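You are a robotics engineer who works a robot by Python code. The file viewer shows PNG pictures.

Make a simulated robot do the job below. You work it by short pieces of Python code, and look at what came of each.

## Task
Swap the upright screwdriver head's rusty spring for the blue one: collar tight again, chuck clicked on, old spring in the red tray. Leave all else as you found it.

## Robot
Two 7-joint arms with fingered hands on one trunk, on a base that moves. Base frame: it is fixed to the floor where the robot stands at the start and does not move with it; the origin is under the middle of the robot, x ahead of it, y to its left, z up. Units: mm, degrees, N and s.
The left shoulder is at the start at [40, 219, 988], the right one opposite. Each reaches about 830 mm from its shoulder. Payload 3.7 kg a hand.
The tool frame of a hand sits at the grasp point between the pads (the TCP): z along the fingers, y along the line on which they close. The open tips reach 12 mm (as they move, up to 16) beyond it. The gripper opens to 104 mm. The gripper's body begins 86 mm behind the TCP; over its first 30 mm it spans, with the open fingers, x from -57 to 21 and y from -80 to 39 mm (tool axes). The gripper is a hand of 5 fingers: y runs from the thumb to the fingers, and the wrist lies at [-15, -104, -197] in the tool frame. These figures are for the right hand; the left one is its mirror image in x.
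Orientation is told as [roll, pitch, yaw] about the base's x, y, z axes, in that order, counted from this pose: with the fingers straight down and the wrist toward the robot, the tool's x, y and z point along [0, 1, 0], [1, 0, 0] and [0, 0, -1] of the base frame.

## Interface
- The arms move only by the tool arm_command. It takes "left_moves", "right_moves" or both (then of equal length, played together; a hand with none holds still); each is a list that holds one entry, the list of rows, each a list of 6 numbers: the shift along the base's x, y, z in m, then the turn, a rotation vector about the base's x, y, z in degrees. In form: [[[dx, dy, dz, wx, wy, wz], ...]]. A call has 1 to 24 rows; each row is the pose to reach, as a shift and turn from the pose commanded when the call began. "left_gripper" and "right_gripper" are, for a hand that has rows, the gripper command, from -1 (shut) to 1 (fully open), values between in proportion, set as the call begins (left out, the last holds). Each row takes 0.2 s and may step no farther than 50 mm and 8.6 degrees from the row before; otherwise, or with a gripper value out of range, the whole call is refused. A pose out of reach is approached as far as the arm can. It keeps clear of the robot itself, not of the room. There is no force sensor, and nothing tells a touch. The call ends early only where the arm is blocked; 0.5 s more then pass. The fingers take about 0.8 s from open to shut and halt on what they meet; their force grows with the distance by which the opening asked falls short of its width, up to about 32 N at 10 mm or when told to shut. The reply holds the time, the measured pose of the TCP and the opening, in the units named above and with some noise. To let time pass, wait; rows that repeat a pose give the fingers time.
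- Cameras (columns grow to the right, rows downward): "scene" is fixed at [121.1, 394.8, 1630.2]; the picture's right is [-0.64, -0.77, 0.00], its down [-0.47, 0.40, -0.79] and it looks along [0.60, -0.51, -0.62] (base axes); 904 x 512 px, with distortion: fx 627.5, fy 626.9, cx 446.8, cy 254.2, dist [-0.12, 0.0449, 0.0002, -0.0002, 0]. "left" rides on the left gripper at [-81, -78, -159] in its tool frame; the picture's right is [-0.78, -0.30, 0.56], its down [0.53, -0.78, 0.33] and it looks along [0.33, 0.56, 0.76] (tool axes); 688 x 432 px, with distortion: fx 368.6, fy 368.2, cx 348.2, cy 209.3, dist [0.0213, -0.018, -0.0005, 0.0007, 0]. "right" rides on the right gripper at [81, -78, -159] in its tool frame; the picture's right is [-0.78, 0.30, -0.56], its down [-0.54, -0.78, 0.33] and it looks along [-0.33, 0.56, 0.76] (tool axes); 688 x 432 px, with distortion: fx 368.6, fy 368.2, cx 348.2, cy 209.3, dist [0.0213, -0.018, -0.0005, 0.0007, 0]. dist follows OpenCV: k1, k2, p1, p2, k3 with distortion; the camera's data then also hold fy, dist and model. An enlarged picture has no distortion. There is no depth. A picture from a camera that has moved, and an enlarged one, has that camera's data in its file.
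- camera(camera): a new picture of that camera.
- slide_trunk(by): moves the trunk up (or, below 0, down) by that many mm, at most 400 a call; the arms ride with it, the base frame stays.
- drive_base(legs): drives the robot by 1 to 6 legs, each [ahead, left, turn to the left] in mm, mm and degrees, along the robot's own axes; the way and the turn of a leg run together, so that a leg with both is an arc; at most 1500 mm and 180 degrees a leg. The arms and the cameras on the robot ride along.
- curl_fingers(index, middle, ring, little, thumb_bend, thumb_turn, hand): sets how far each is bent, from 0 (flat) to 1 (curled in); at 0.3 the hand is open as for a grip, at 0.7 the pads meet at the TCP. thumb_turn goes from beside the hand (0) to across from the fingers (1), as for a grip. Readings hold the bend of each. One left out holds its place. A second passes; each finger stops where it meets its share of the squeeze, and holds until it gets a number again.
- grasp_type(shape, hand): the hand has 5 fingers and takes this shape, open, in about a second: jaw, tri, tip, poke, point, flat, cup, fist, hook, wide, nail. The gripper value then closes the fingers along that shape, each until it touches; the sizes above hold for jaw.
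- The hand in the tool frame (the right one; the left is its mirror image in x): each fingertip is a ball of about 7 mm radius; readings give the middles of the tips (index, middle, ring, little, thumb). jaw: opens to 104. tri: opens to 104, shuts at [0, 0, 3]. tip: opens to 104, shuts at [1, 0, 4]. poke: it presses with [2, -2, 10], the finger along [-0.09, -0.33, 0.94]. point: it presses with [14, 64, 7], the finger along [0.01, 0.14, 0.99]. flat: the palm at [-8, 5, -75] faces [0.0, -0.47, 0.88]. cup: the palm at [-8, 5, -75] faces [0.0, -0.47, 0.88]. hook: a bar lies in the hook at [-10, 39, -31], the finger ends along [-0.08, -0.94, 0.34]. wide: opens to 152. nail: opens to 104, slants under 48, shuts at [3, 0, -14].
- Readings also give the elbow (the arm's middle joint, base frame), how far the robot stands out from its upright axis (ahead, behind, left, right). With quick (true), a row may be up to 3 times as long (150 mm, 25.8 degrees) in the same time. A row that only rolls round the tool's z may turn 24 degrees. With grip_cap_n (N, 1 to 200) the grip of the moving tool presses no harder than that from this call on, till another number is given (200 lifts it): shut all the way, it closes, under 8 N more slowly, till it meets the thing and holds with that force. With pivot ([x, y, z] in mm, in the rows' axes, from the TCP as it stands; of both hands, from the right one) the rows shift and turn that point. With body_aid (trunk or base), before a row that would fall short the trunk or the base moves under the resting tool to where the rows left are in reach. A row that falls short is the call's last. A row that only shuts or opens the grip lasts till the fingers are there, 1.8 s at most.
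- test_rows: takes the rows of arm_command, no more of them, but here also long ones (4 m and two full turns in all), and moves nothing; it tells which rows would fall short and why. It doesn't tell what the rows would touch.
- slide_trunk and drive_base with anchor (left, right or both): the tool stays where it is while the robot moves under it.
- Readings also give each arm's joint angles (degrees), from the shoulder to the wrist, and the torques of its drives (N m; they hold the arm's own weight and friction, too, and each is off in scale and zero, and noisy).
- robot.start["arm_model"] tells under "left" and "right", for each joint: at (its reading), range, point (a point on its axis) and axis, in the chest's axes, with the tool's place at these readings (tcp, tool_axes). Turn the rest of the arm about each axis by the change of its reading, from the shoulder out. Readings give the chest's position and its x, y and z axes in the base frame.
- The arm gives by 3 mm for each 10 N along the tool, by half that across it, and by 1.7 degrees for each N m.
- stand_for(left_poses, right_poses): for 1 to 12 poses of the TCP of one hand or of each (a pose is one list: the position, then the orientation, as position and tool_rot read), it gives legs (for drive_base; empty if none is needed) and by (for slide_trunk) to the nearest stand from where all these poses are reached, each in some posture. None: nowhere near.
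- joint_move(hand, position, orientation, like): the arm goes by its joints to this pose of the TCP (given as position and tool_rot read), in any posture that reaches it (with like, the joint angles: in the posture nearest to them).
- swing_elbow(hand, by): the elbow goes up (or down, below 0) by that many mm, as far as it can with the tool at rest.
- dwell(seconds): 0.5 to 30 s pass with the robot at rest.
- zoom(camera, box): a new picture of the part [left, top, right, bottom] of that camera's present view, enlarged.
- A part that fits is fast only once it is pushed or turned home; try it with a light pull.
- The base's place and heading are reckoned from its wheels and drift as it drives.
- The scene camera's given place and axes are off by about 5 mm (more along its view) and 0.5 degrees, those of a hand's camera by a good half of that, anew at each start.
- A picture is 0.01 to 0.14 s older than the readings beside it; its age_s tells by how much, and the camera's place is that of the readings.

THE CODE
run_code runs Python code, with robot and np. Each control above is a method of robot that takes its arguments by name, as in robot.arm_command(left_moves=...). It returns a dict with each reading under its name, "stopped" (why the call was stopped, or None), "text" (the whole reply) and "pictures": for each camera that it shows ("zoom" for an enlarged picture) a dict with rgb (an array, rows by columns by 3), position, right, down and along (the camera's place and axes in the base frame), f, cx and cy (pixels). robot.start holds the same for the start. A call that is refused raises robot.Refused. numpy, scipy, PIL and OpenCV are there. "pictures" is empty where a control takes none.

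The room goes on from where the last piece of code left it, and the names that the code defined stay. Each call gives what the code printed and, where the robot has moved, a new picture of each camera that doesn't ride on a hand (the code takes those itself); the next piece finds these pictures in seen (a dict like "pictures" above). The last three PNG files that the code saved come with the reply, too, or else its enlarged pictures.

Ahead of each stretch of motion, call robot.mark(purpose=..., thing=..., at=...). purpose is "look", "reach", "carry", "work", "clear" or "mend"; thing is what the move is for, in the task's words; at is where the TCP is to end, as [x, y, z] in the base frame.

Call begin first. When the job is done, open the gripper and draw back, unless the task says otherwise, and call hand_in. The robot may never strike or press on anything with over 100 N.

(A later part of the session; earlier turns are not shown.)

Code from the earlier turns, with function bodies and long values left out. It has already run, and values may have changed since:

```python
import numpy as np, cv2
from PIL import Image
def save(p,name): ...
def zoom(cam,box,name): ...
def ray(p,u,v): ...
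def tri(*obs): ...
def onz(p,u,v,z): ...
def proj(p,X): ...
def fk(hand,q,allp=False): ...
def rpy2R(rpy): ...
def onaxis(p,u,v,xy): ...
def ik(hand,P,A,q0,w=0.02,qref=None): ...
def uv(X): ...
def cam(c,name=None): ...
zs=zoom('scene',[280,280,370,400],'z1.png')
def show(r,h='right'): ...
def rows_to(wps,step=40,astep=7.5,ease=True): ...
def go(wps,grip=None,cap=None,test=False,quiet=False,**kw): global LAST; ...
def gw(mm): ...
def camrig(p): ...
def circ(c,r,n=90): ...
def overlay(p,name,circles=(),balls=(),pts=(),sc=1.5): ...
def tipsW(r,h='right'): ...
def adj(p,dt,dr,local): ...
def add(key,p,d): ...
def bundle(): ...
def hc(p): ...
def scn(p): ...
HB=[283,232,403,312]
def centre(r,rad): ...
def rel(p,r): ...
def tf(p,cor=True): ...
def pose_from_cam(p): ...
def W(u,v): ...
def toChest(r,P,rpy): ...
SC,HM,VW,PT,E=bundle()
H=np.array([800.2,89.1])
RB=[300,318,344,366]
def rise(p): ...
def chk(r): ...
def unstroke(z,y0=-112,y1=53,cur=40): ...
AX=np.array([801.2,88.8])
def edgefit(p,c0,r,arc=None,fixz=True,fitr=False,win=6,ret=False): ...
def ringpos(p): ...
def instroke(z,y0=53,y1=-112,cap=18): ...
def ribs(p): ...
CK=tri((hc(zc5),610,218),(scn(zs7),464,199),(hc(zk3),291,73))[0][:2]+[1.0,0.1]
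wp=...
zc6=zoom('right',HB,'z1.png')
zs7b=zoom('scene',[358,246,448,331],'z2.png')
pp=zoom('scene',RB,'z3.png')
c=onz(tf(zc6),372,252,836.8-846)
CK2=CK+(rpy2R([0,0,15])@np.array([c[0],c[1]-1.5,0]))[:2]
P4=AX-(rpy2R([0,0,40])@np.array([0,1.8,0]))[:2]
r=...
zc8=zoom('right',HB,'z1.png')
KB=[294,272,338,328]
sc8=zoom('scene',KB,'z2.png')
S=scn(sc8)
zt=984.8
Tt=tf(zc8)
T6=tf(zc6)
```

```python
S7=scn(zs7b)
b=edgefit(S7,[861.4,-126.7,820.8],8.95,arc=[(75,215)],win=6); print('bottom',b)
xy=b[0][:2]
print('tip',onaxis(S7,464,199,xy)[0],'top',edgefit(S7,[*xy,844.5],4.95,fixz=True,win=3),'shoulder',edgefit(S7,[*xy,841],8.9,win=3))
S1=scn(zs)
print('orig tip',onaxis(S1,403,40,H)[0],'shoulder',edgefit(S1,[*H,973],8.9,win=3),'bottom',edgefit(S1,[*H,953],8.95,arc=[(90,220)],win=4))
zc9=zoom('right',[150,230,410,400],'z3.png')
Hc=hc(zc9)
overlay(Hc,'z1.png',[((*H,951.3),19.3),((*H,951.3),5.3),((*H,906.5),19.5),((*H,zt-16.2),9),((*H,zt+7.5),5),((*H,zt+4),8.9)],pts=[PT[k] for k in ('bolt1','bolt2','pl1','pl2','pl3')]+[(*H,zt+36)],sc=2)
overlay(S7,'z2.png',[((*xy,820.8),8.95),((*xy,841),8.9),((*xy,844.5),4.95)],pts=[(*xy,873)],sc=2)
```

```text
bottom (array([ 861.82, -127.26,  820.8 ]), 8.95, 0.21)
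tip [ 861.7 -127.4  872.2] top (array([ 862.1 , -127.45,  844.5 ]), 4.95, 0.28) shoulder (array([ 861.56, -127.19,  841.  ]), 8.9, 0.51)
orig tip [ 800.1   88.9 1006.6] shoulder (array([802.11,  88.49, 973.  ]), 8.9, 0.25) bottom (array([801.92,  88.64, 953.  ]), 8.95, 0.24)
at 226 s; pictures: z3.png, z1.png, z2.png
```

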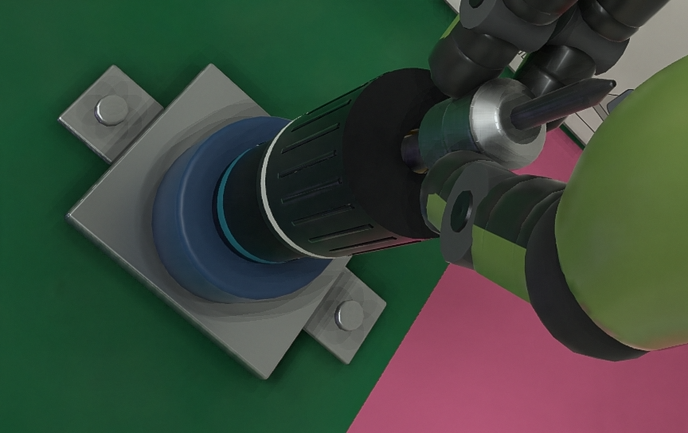

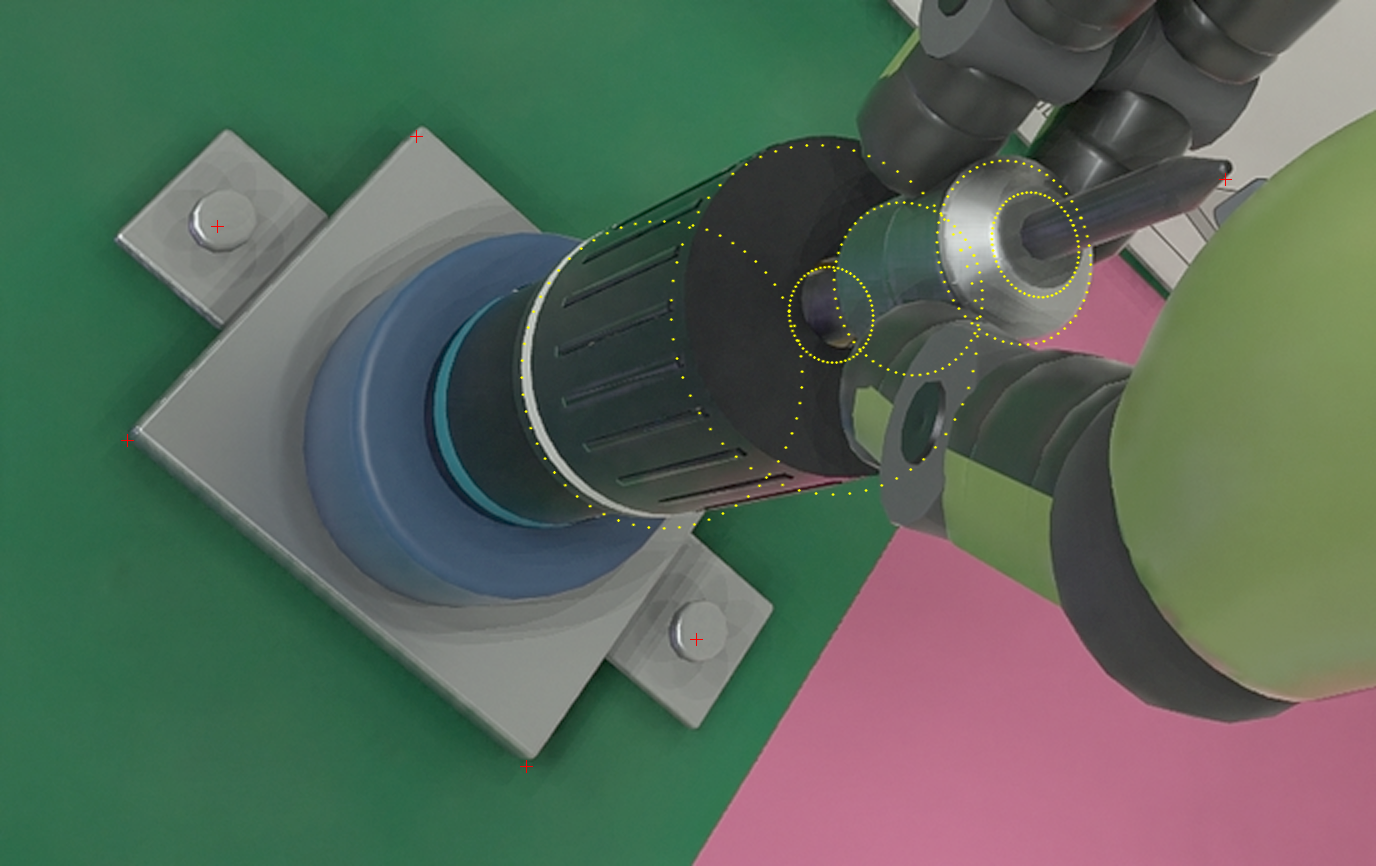

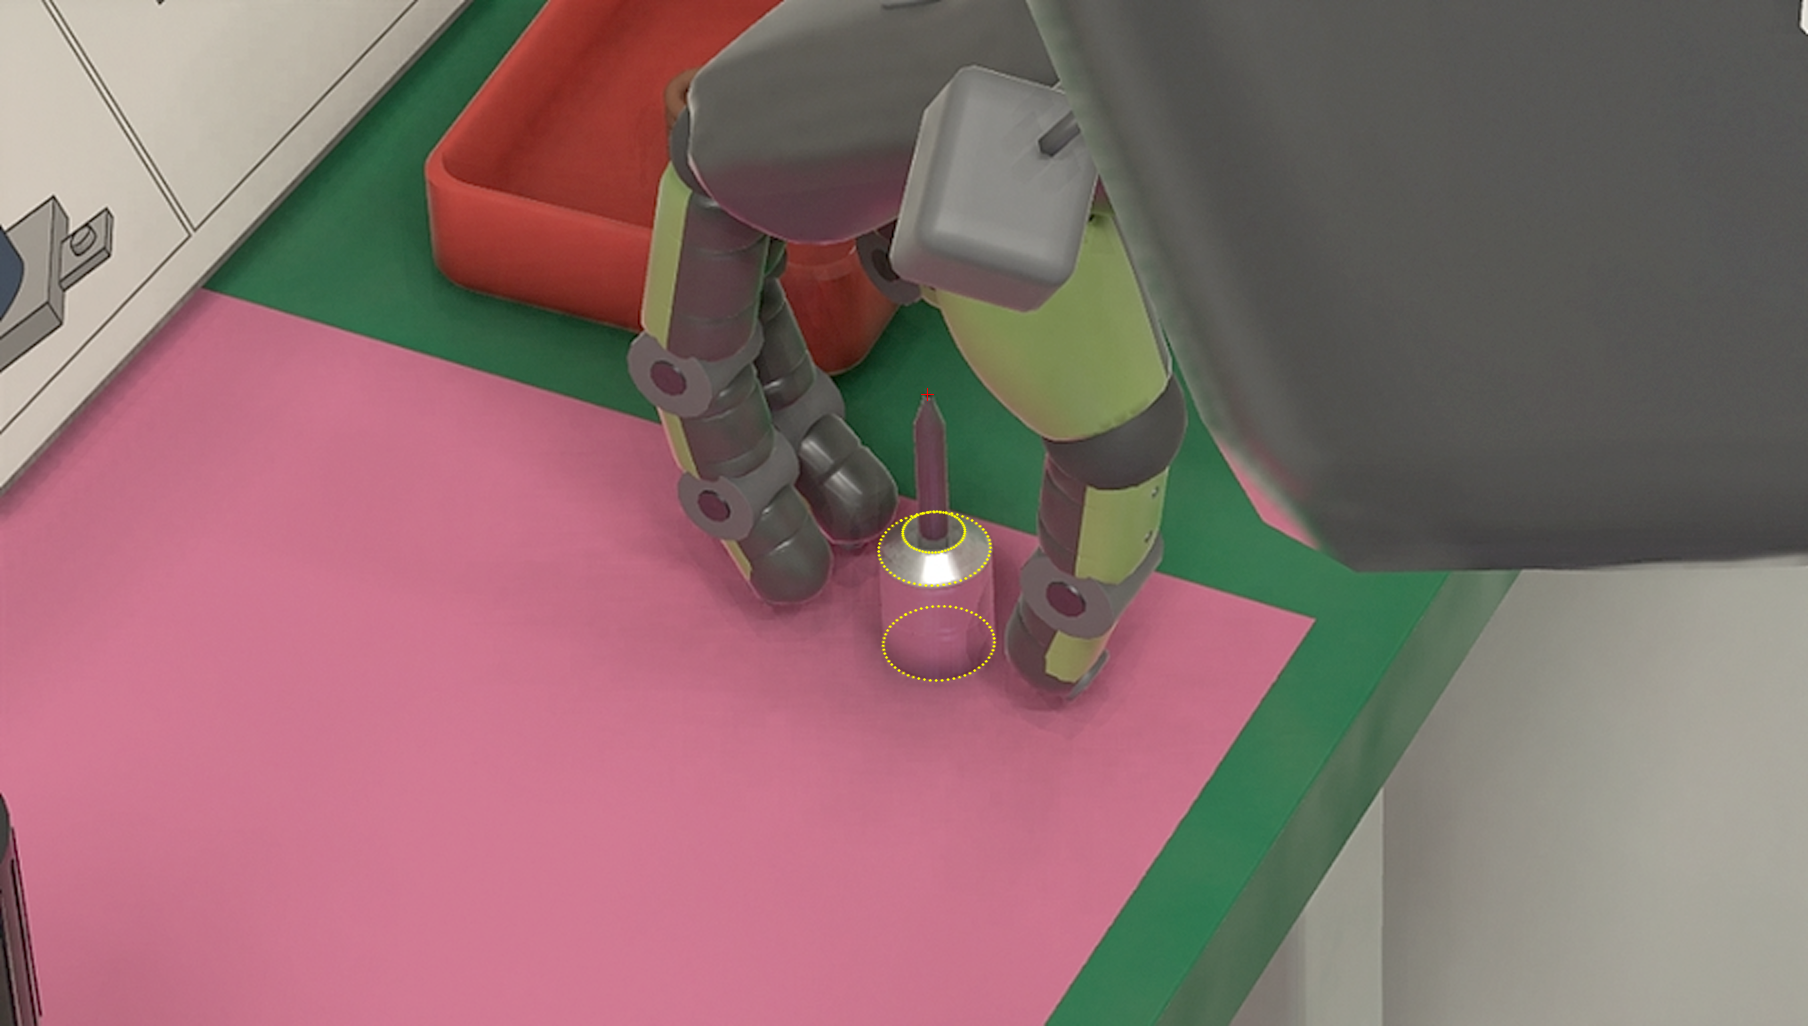

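```python
P5=P4+[0.8,0.3]
r=go([([*P5,982.5],None),([*P5,975.5],None,1.8)])
zc10=zoom('right',HB,'z1.png')
sc10=zoom('scene',KB,'z2.png')
def tipz(p):
    g=p['rgb'].astype(float).mean(2); q=proj(scn(p),[*H,1022])[0]; q2=proj(scn(p),[*H,1000])[0]
    return q.round(0),q2.round(0)
print(tipz(sc10), proj(scn(sc10),[*H,1006.6]))
```

```text
t 227.0 stop None pos [799.0, 88.1, 975.8] rot [0.0, 0.0, 39.9] w 9.5
  tips [[8.8, 11.2, 4.1], [-8.7, 13.9, 3.6], [-25.8, -3.1, -64.8], [-37.8, -5.8, -69.8], [0.9, -13.0, 3.5]] bend [0.66, 0.66, 1.0, 1.0, 0.66, 1.0]
  q [106.0, 52.6, -114.3, 112.4, -111.9, 46.5, -134.0] elb [620.0, -255.9, 1244.4] v -509 chest [269.4, 125.4, 1195.4]
  tau [12.81, -1.08, 4.77, 0.22, -0.48, -0.57, 0.2]
(array([411.,  89.]), array([427., 189.])) [[422.38442306 159.1708391 ]]
at 227 s; pictures: scene, z1.png, z2.png
```

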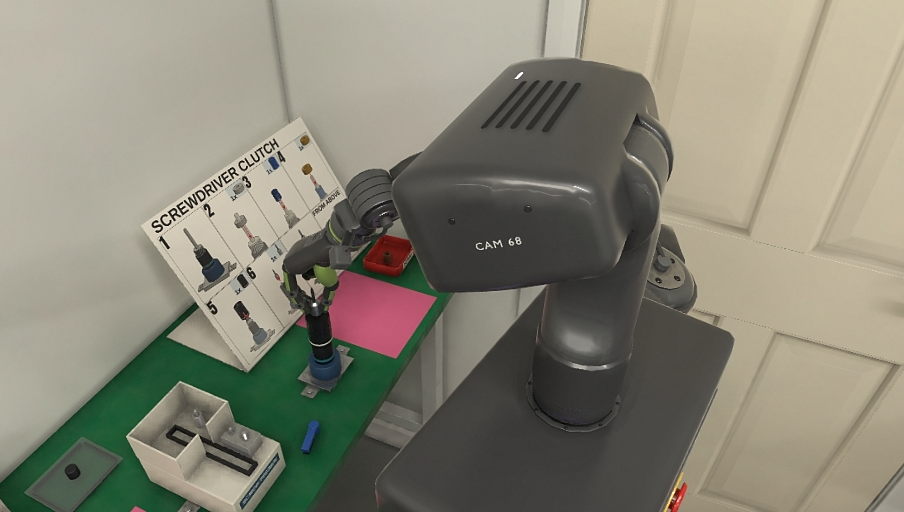

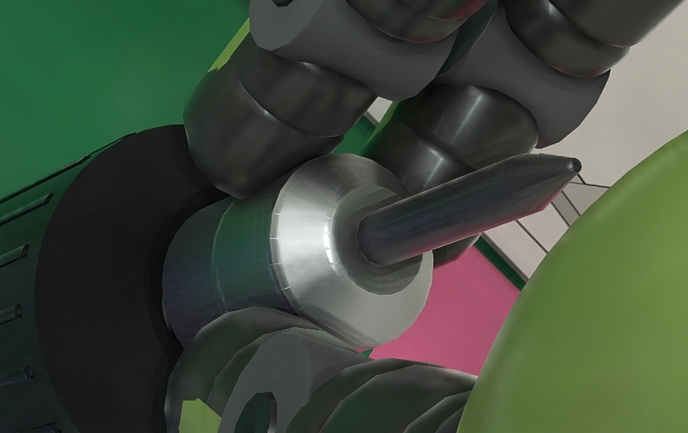

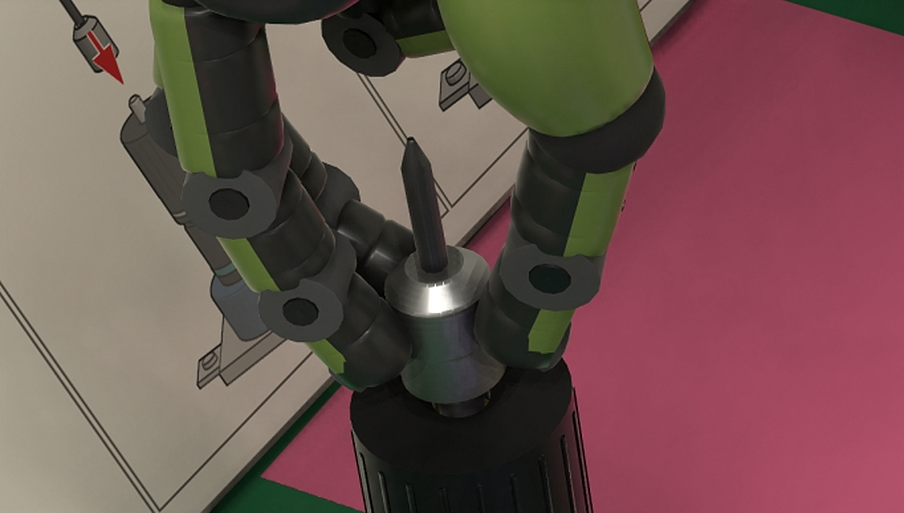

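```python
robot.mark(purpose='work',thing='chuck',at=[*H,970])
P6=P5+[-0.3,-0.7]
r=go([([*P6,974.5],None),([*P6,966.5],None,1.6)],grip=gw(1.5),cap=14)
zc11=zoom('right',HB,'z1.png')
sc11=zoom('scene',KB,'z2.png')
```

```text
t 228.4 stop None pos [798.7, 88.1, 971.6] rot [0.0, -0.2, 39.9] w 9.7
  tips [[7.9, 9.9, 3.8], [-9.8, 12.4, 3.9], [-25.8, -3.1, -64.8], [-37.8, -5.8, -69.8], [0.9, -13.0, 3.5]] bend [0.67, 0.67, 1.0, 1.0, 0.66, 1.0]
  q [105.2, 52.7, -114.4, 112.2, -113.0, 45.8, -133.6] elb [621.7, -254.7, 1238.4] v -509 chest [268.3, 126.3, 1194.7]
  tau [10.48, -0.72, 3.21, -0.74, -0.54, -0.03, 0.05]
at 228 s; pictures: scene, z1.png, z2.png
```

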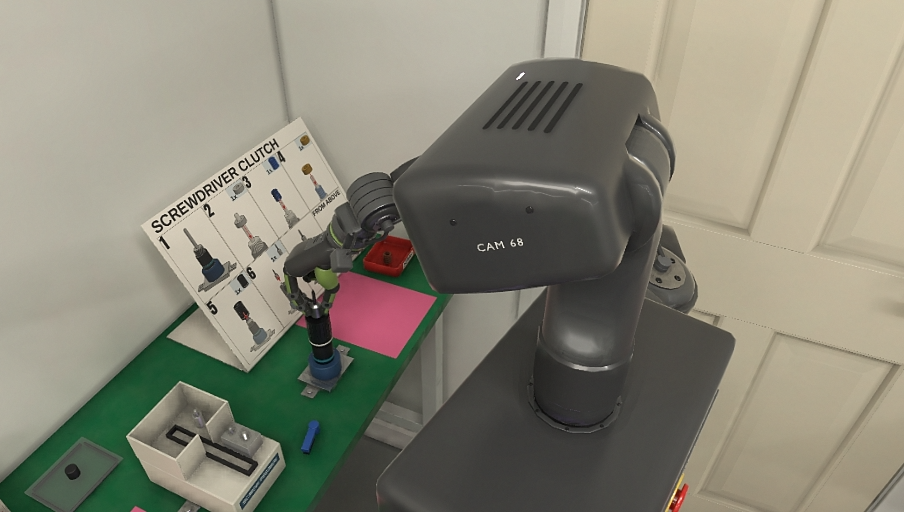

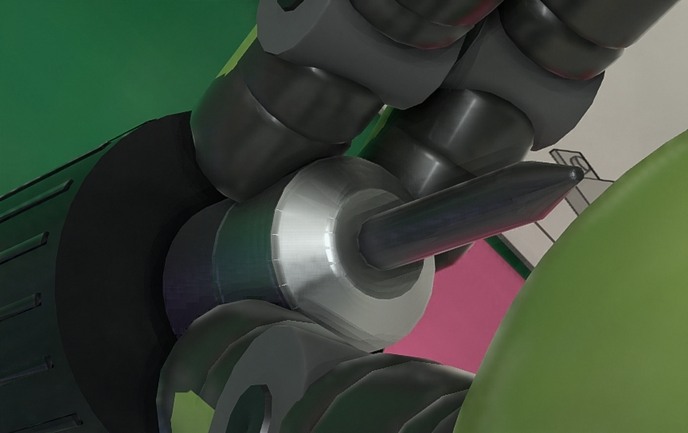

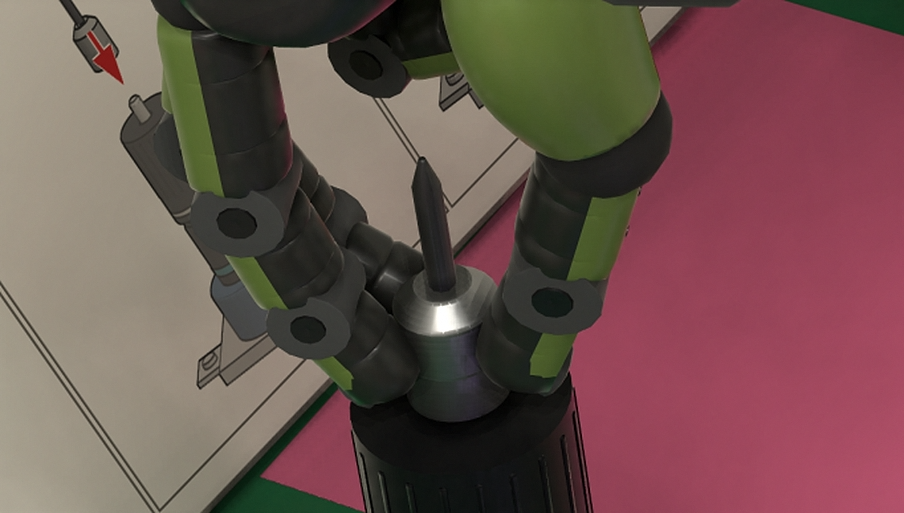

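```python
r=go([([*P6,973.3],None,2.3)])
zc12=zoom('right',HB,'z1.png'); print(pose_from_cam(zc11),pose_from_cam(zc12))
sc12=zoom('scene',KB,'z2.png')
for p in (sc11,sc12): print(edgefit(scn(p),[*H,974.9],8.9,arc=[(100,210)],win=8),edgefit(scn(p),[*H,954.9],8.95,arc=[(110,210)],win=8))
```

```text
t 229.1 stop None pos [798.2, 88.1, 971.1] rot [0.1, 0.2, 39.8] w 9.7
  tips [[8.7, 10.7, 4.5], [-9.8, 12.4, 3.9], [-25.8, -3.1, -64.8], [-37.8, -5.8, -69.8], [0.9, -13.0, 3.5]] bend [0.67, 0.67, 1.0, 1.0, 0.66, 1.0]
  q [105.4, 52.7, -114.3, 112.3, -112.4, 46.2, -133.9] elb [619.3, -257.1, 1244.3] v -510 chest [269.6, 126.6, 1193.7]
  tau [15.33, 0.45, 6.56, -0.87, -0.78, -0.34, 0.11]
(array([799.2,  89.9, 971.6]), array([-1.000e-02, -2.100e-01,  3.979e+01])) (array([798.7,  89.7, 971.1]), array([ 0.14,  0.11, 39.86]))
(array([800.68,  89.61, 974.9 ]), 8.9, 0.66) (array([800.  ,  89.33, 954.9 ]), 8.95, 0.02)
(array([800.71,  89.87, 974.9 ]), 8.9, 0.92) (array([799.83,  89.51, 954.9 ]), 8.95, 0.02)
at 229 s; pictures: scene, z1.png, z2.png
```

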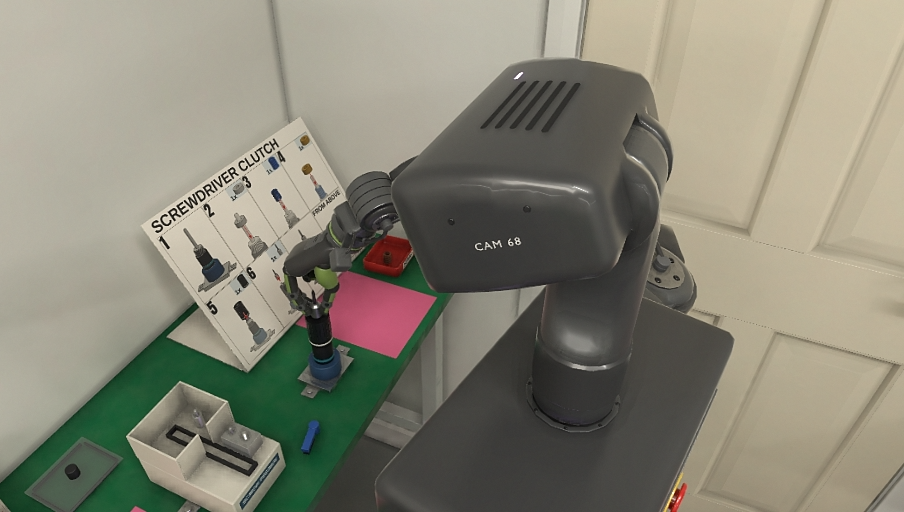

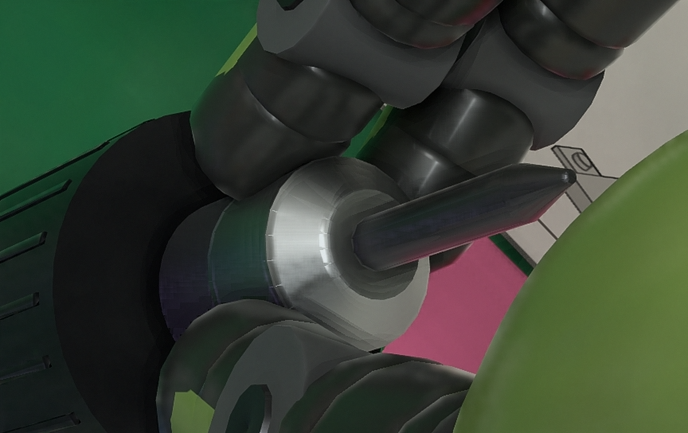

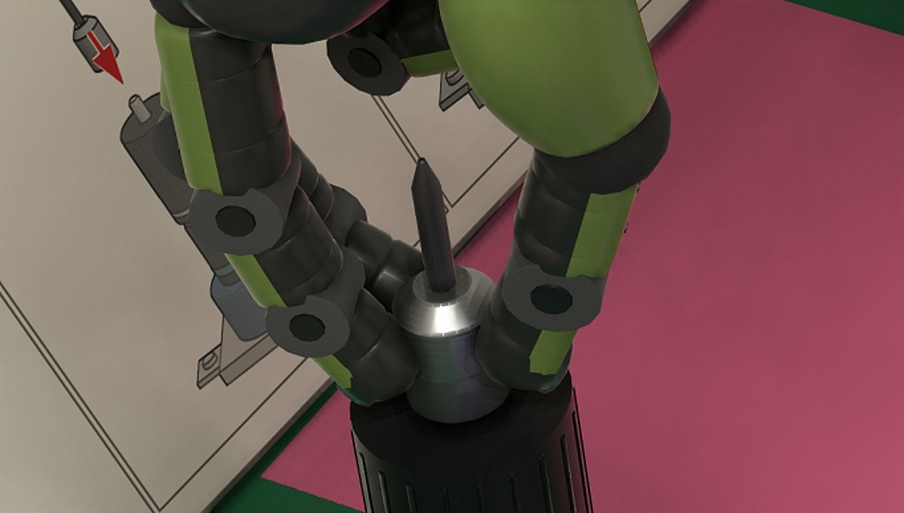

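```python
robot.mark(purpose='clear',thing='chuck',at=[720,40,1120])
r=go([([*P6,971.8],None),([*P6,971.8],None)],grip=gw(50),cap=200,quiet=True); print(r['right_gripper_width'])
r=chk(go([([*P6,1035],None,22),([770,70,1085],[0,0,30],35),([720,40,1120],[0,0,15],35)],grip=1))
f1=zoom('scene',[280,280,370,400],'z1.png')
f2=zoom('scene',[290,220,450,370],'z2.png')
print('tip',onaxis(scn(f1),403,40,H)[0])
d=np.abs(f1['rgb'].astype(int)-zs['rgb'].astype(int)).mean(2)
Image.fromarray(np.hstack([zs['rgb'][:,250:650],f1['rgb'][:,250:650]])).save('z3.png')
pp=robot.zoom(camera='scene',box=RB)['pictures']['zoom']; print(rise(pp),ribs(pp))
```

```text
50.4
t 232.8 stop None pos [718.7, 40.2, 1120.3] rot [-0.1, -0.2, 15.0] w 102.7
  tips [[8.4, 53.6, 4.2], [-7.8, 59.2, 4.2], [-24.7, -6.3, -54.6], [-36.6, -8.3, -61.6], [-0.7, -60.1, 1.4]] bend [0.33, 0.3, 0.95, 0.96, 0.33, 0.97]
  q [129.9, 58.9, -107.3, 130.4, -98.9, 77.9, -107.6] elb [571.1, -291.1, 1307.7] v -518 chest [269.4, 125.5, 1194.9]
  tau [8.69, -2.71, 3.19, -1.87, -0.67, -0.11, 0.14]
tip [ 800.1   88.9 1006.6]
(np.float64(-0.0), array([290.2,  14. ])) (20, 12.2)
at 233 s; pictures: scene, z1.png, z2.png, z3.png
```

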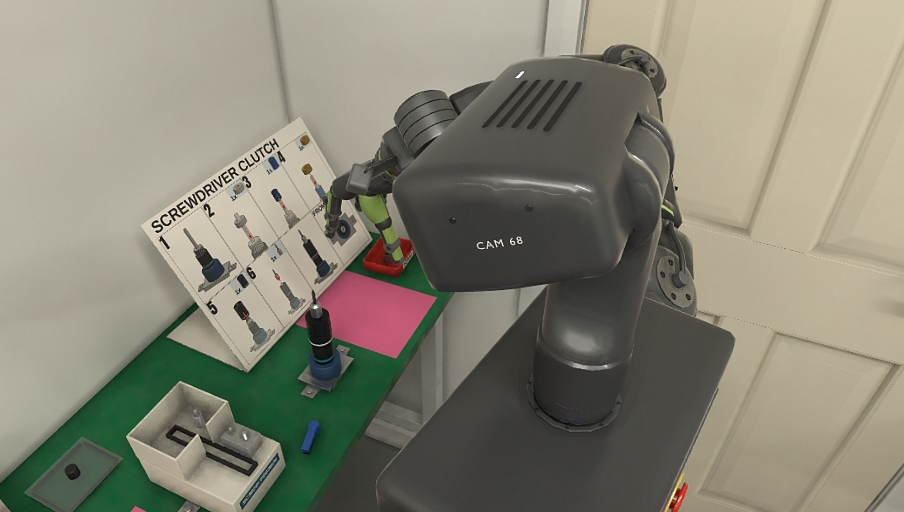

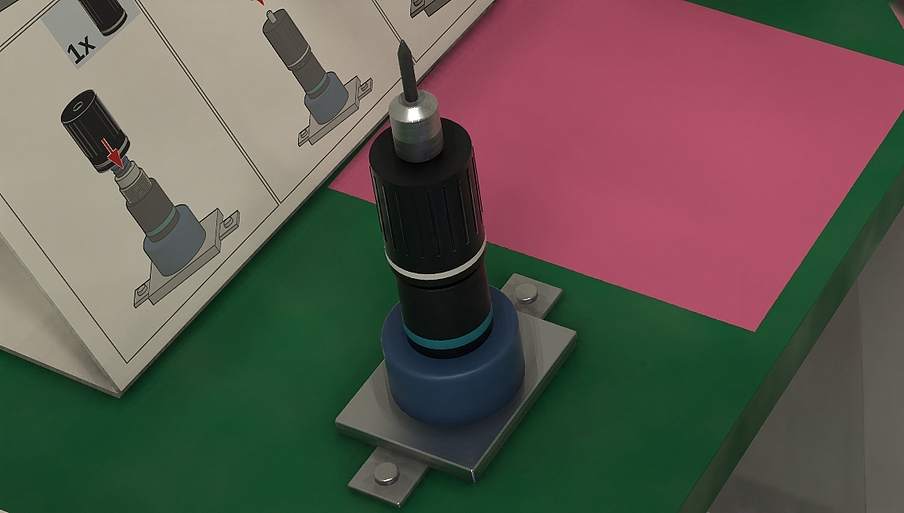

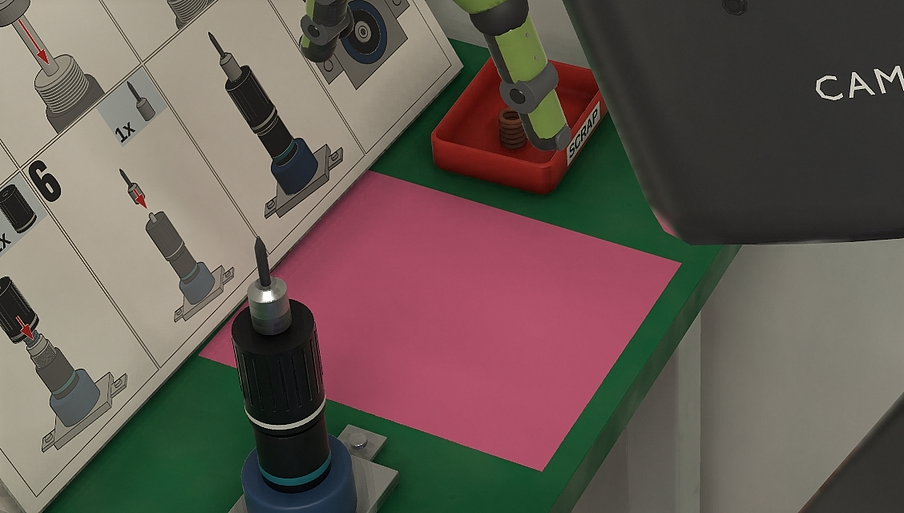

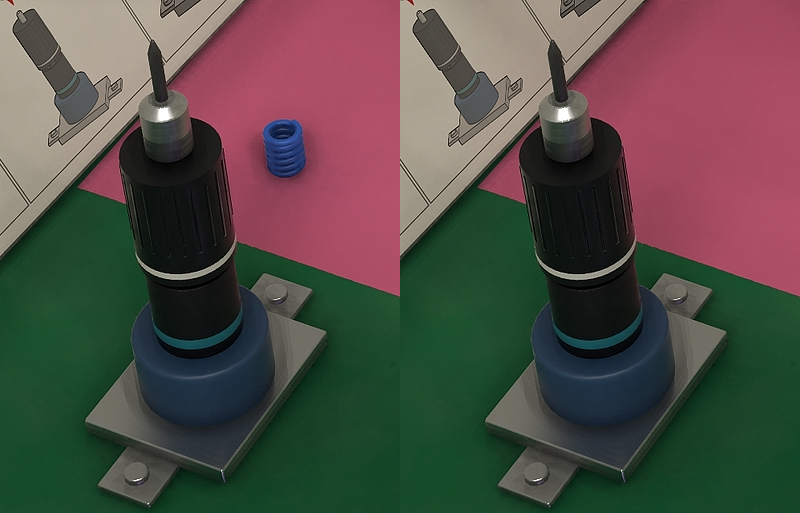

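Request:
hand_in()

```text
Handed in.
```

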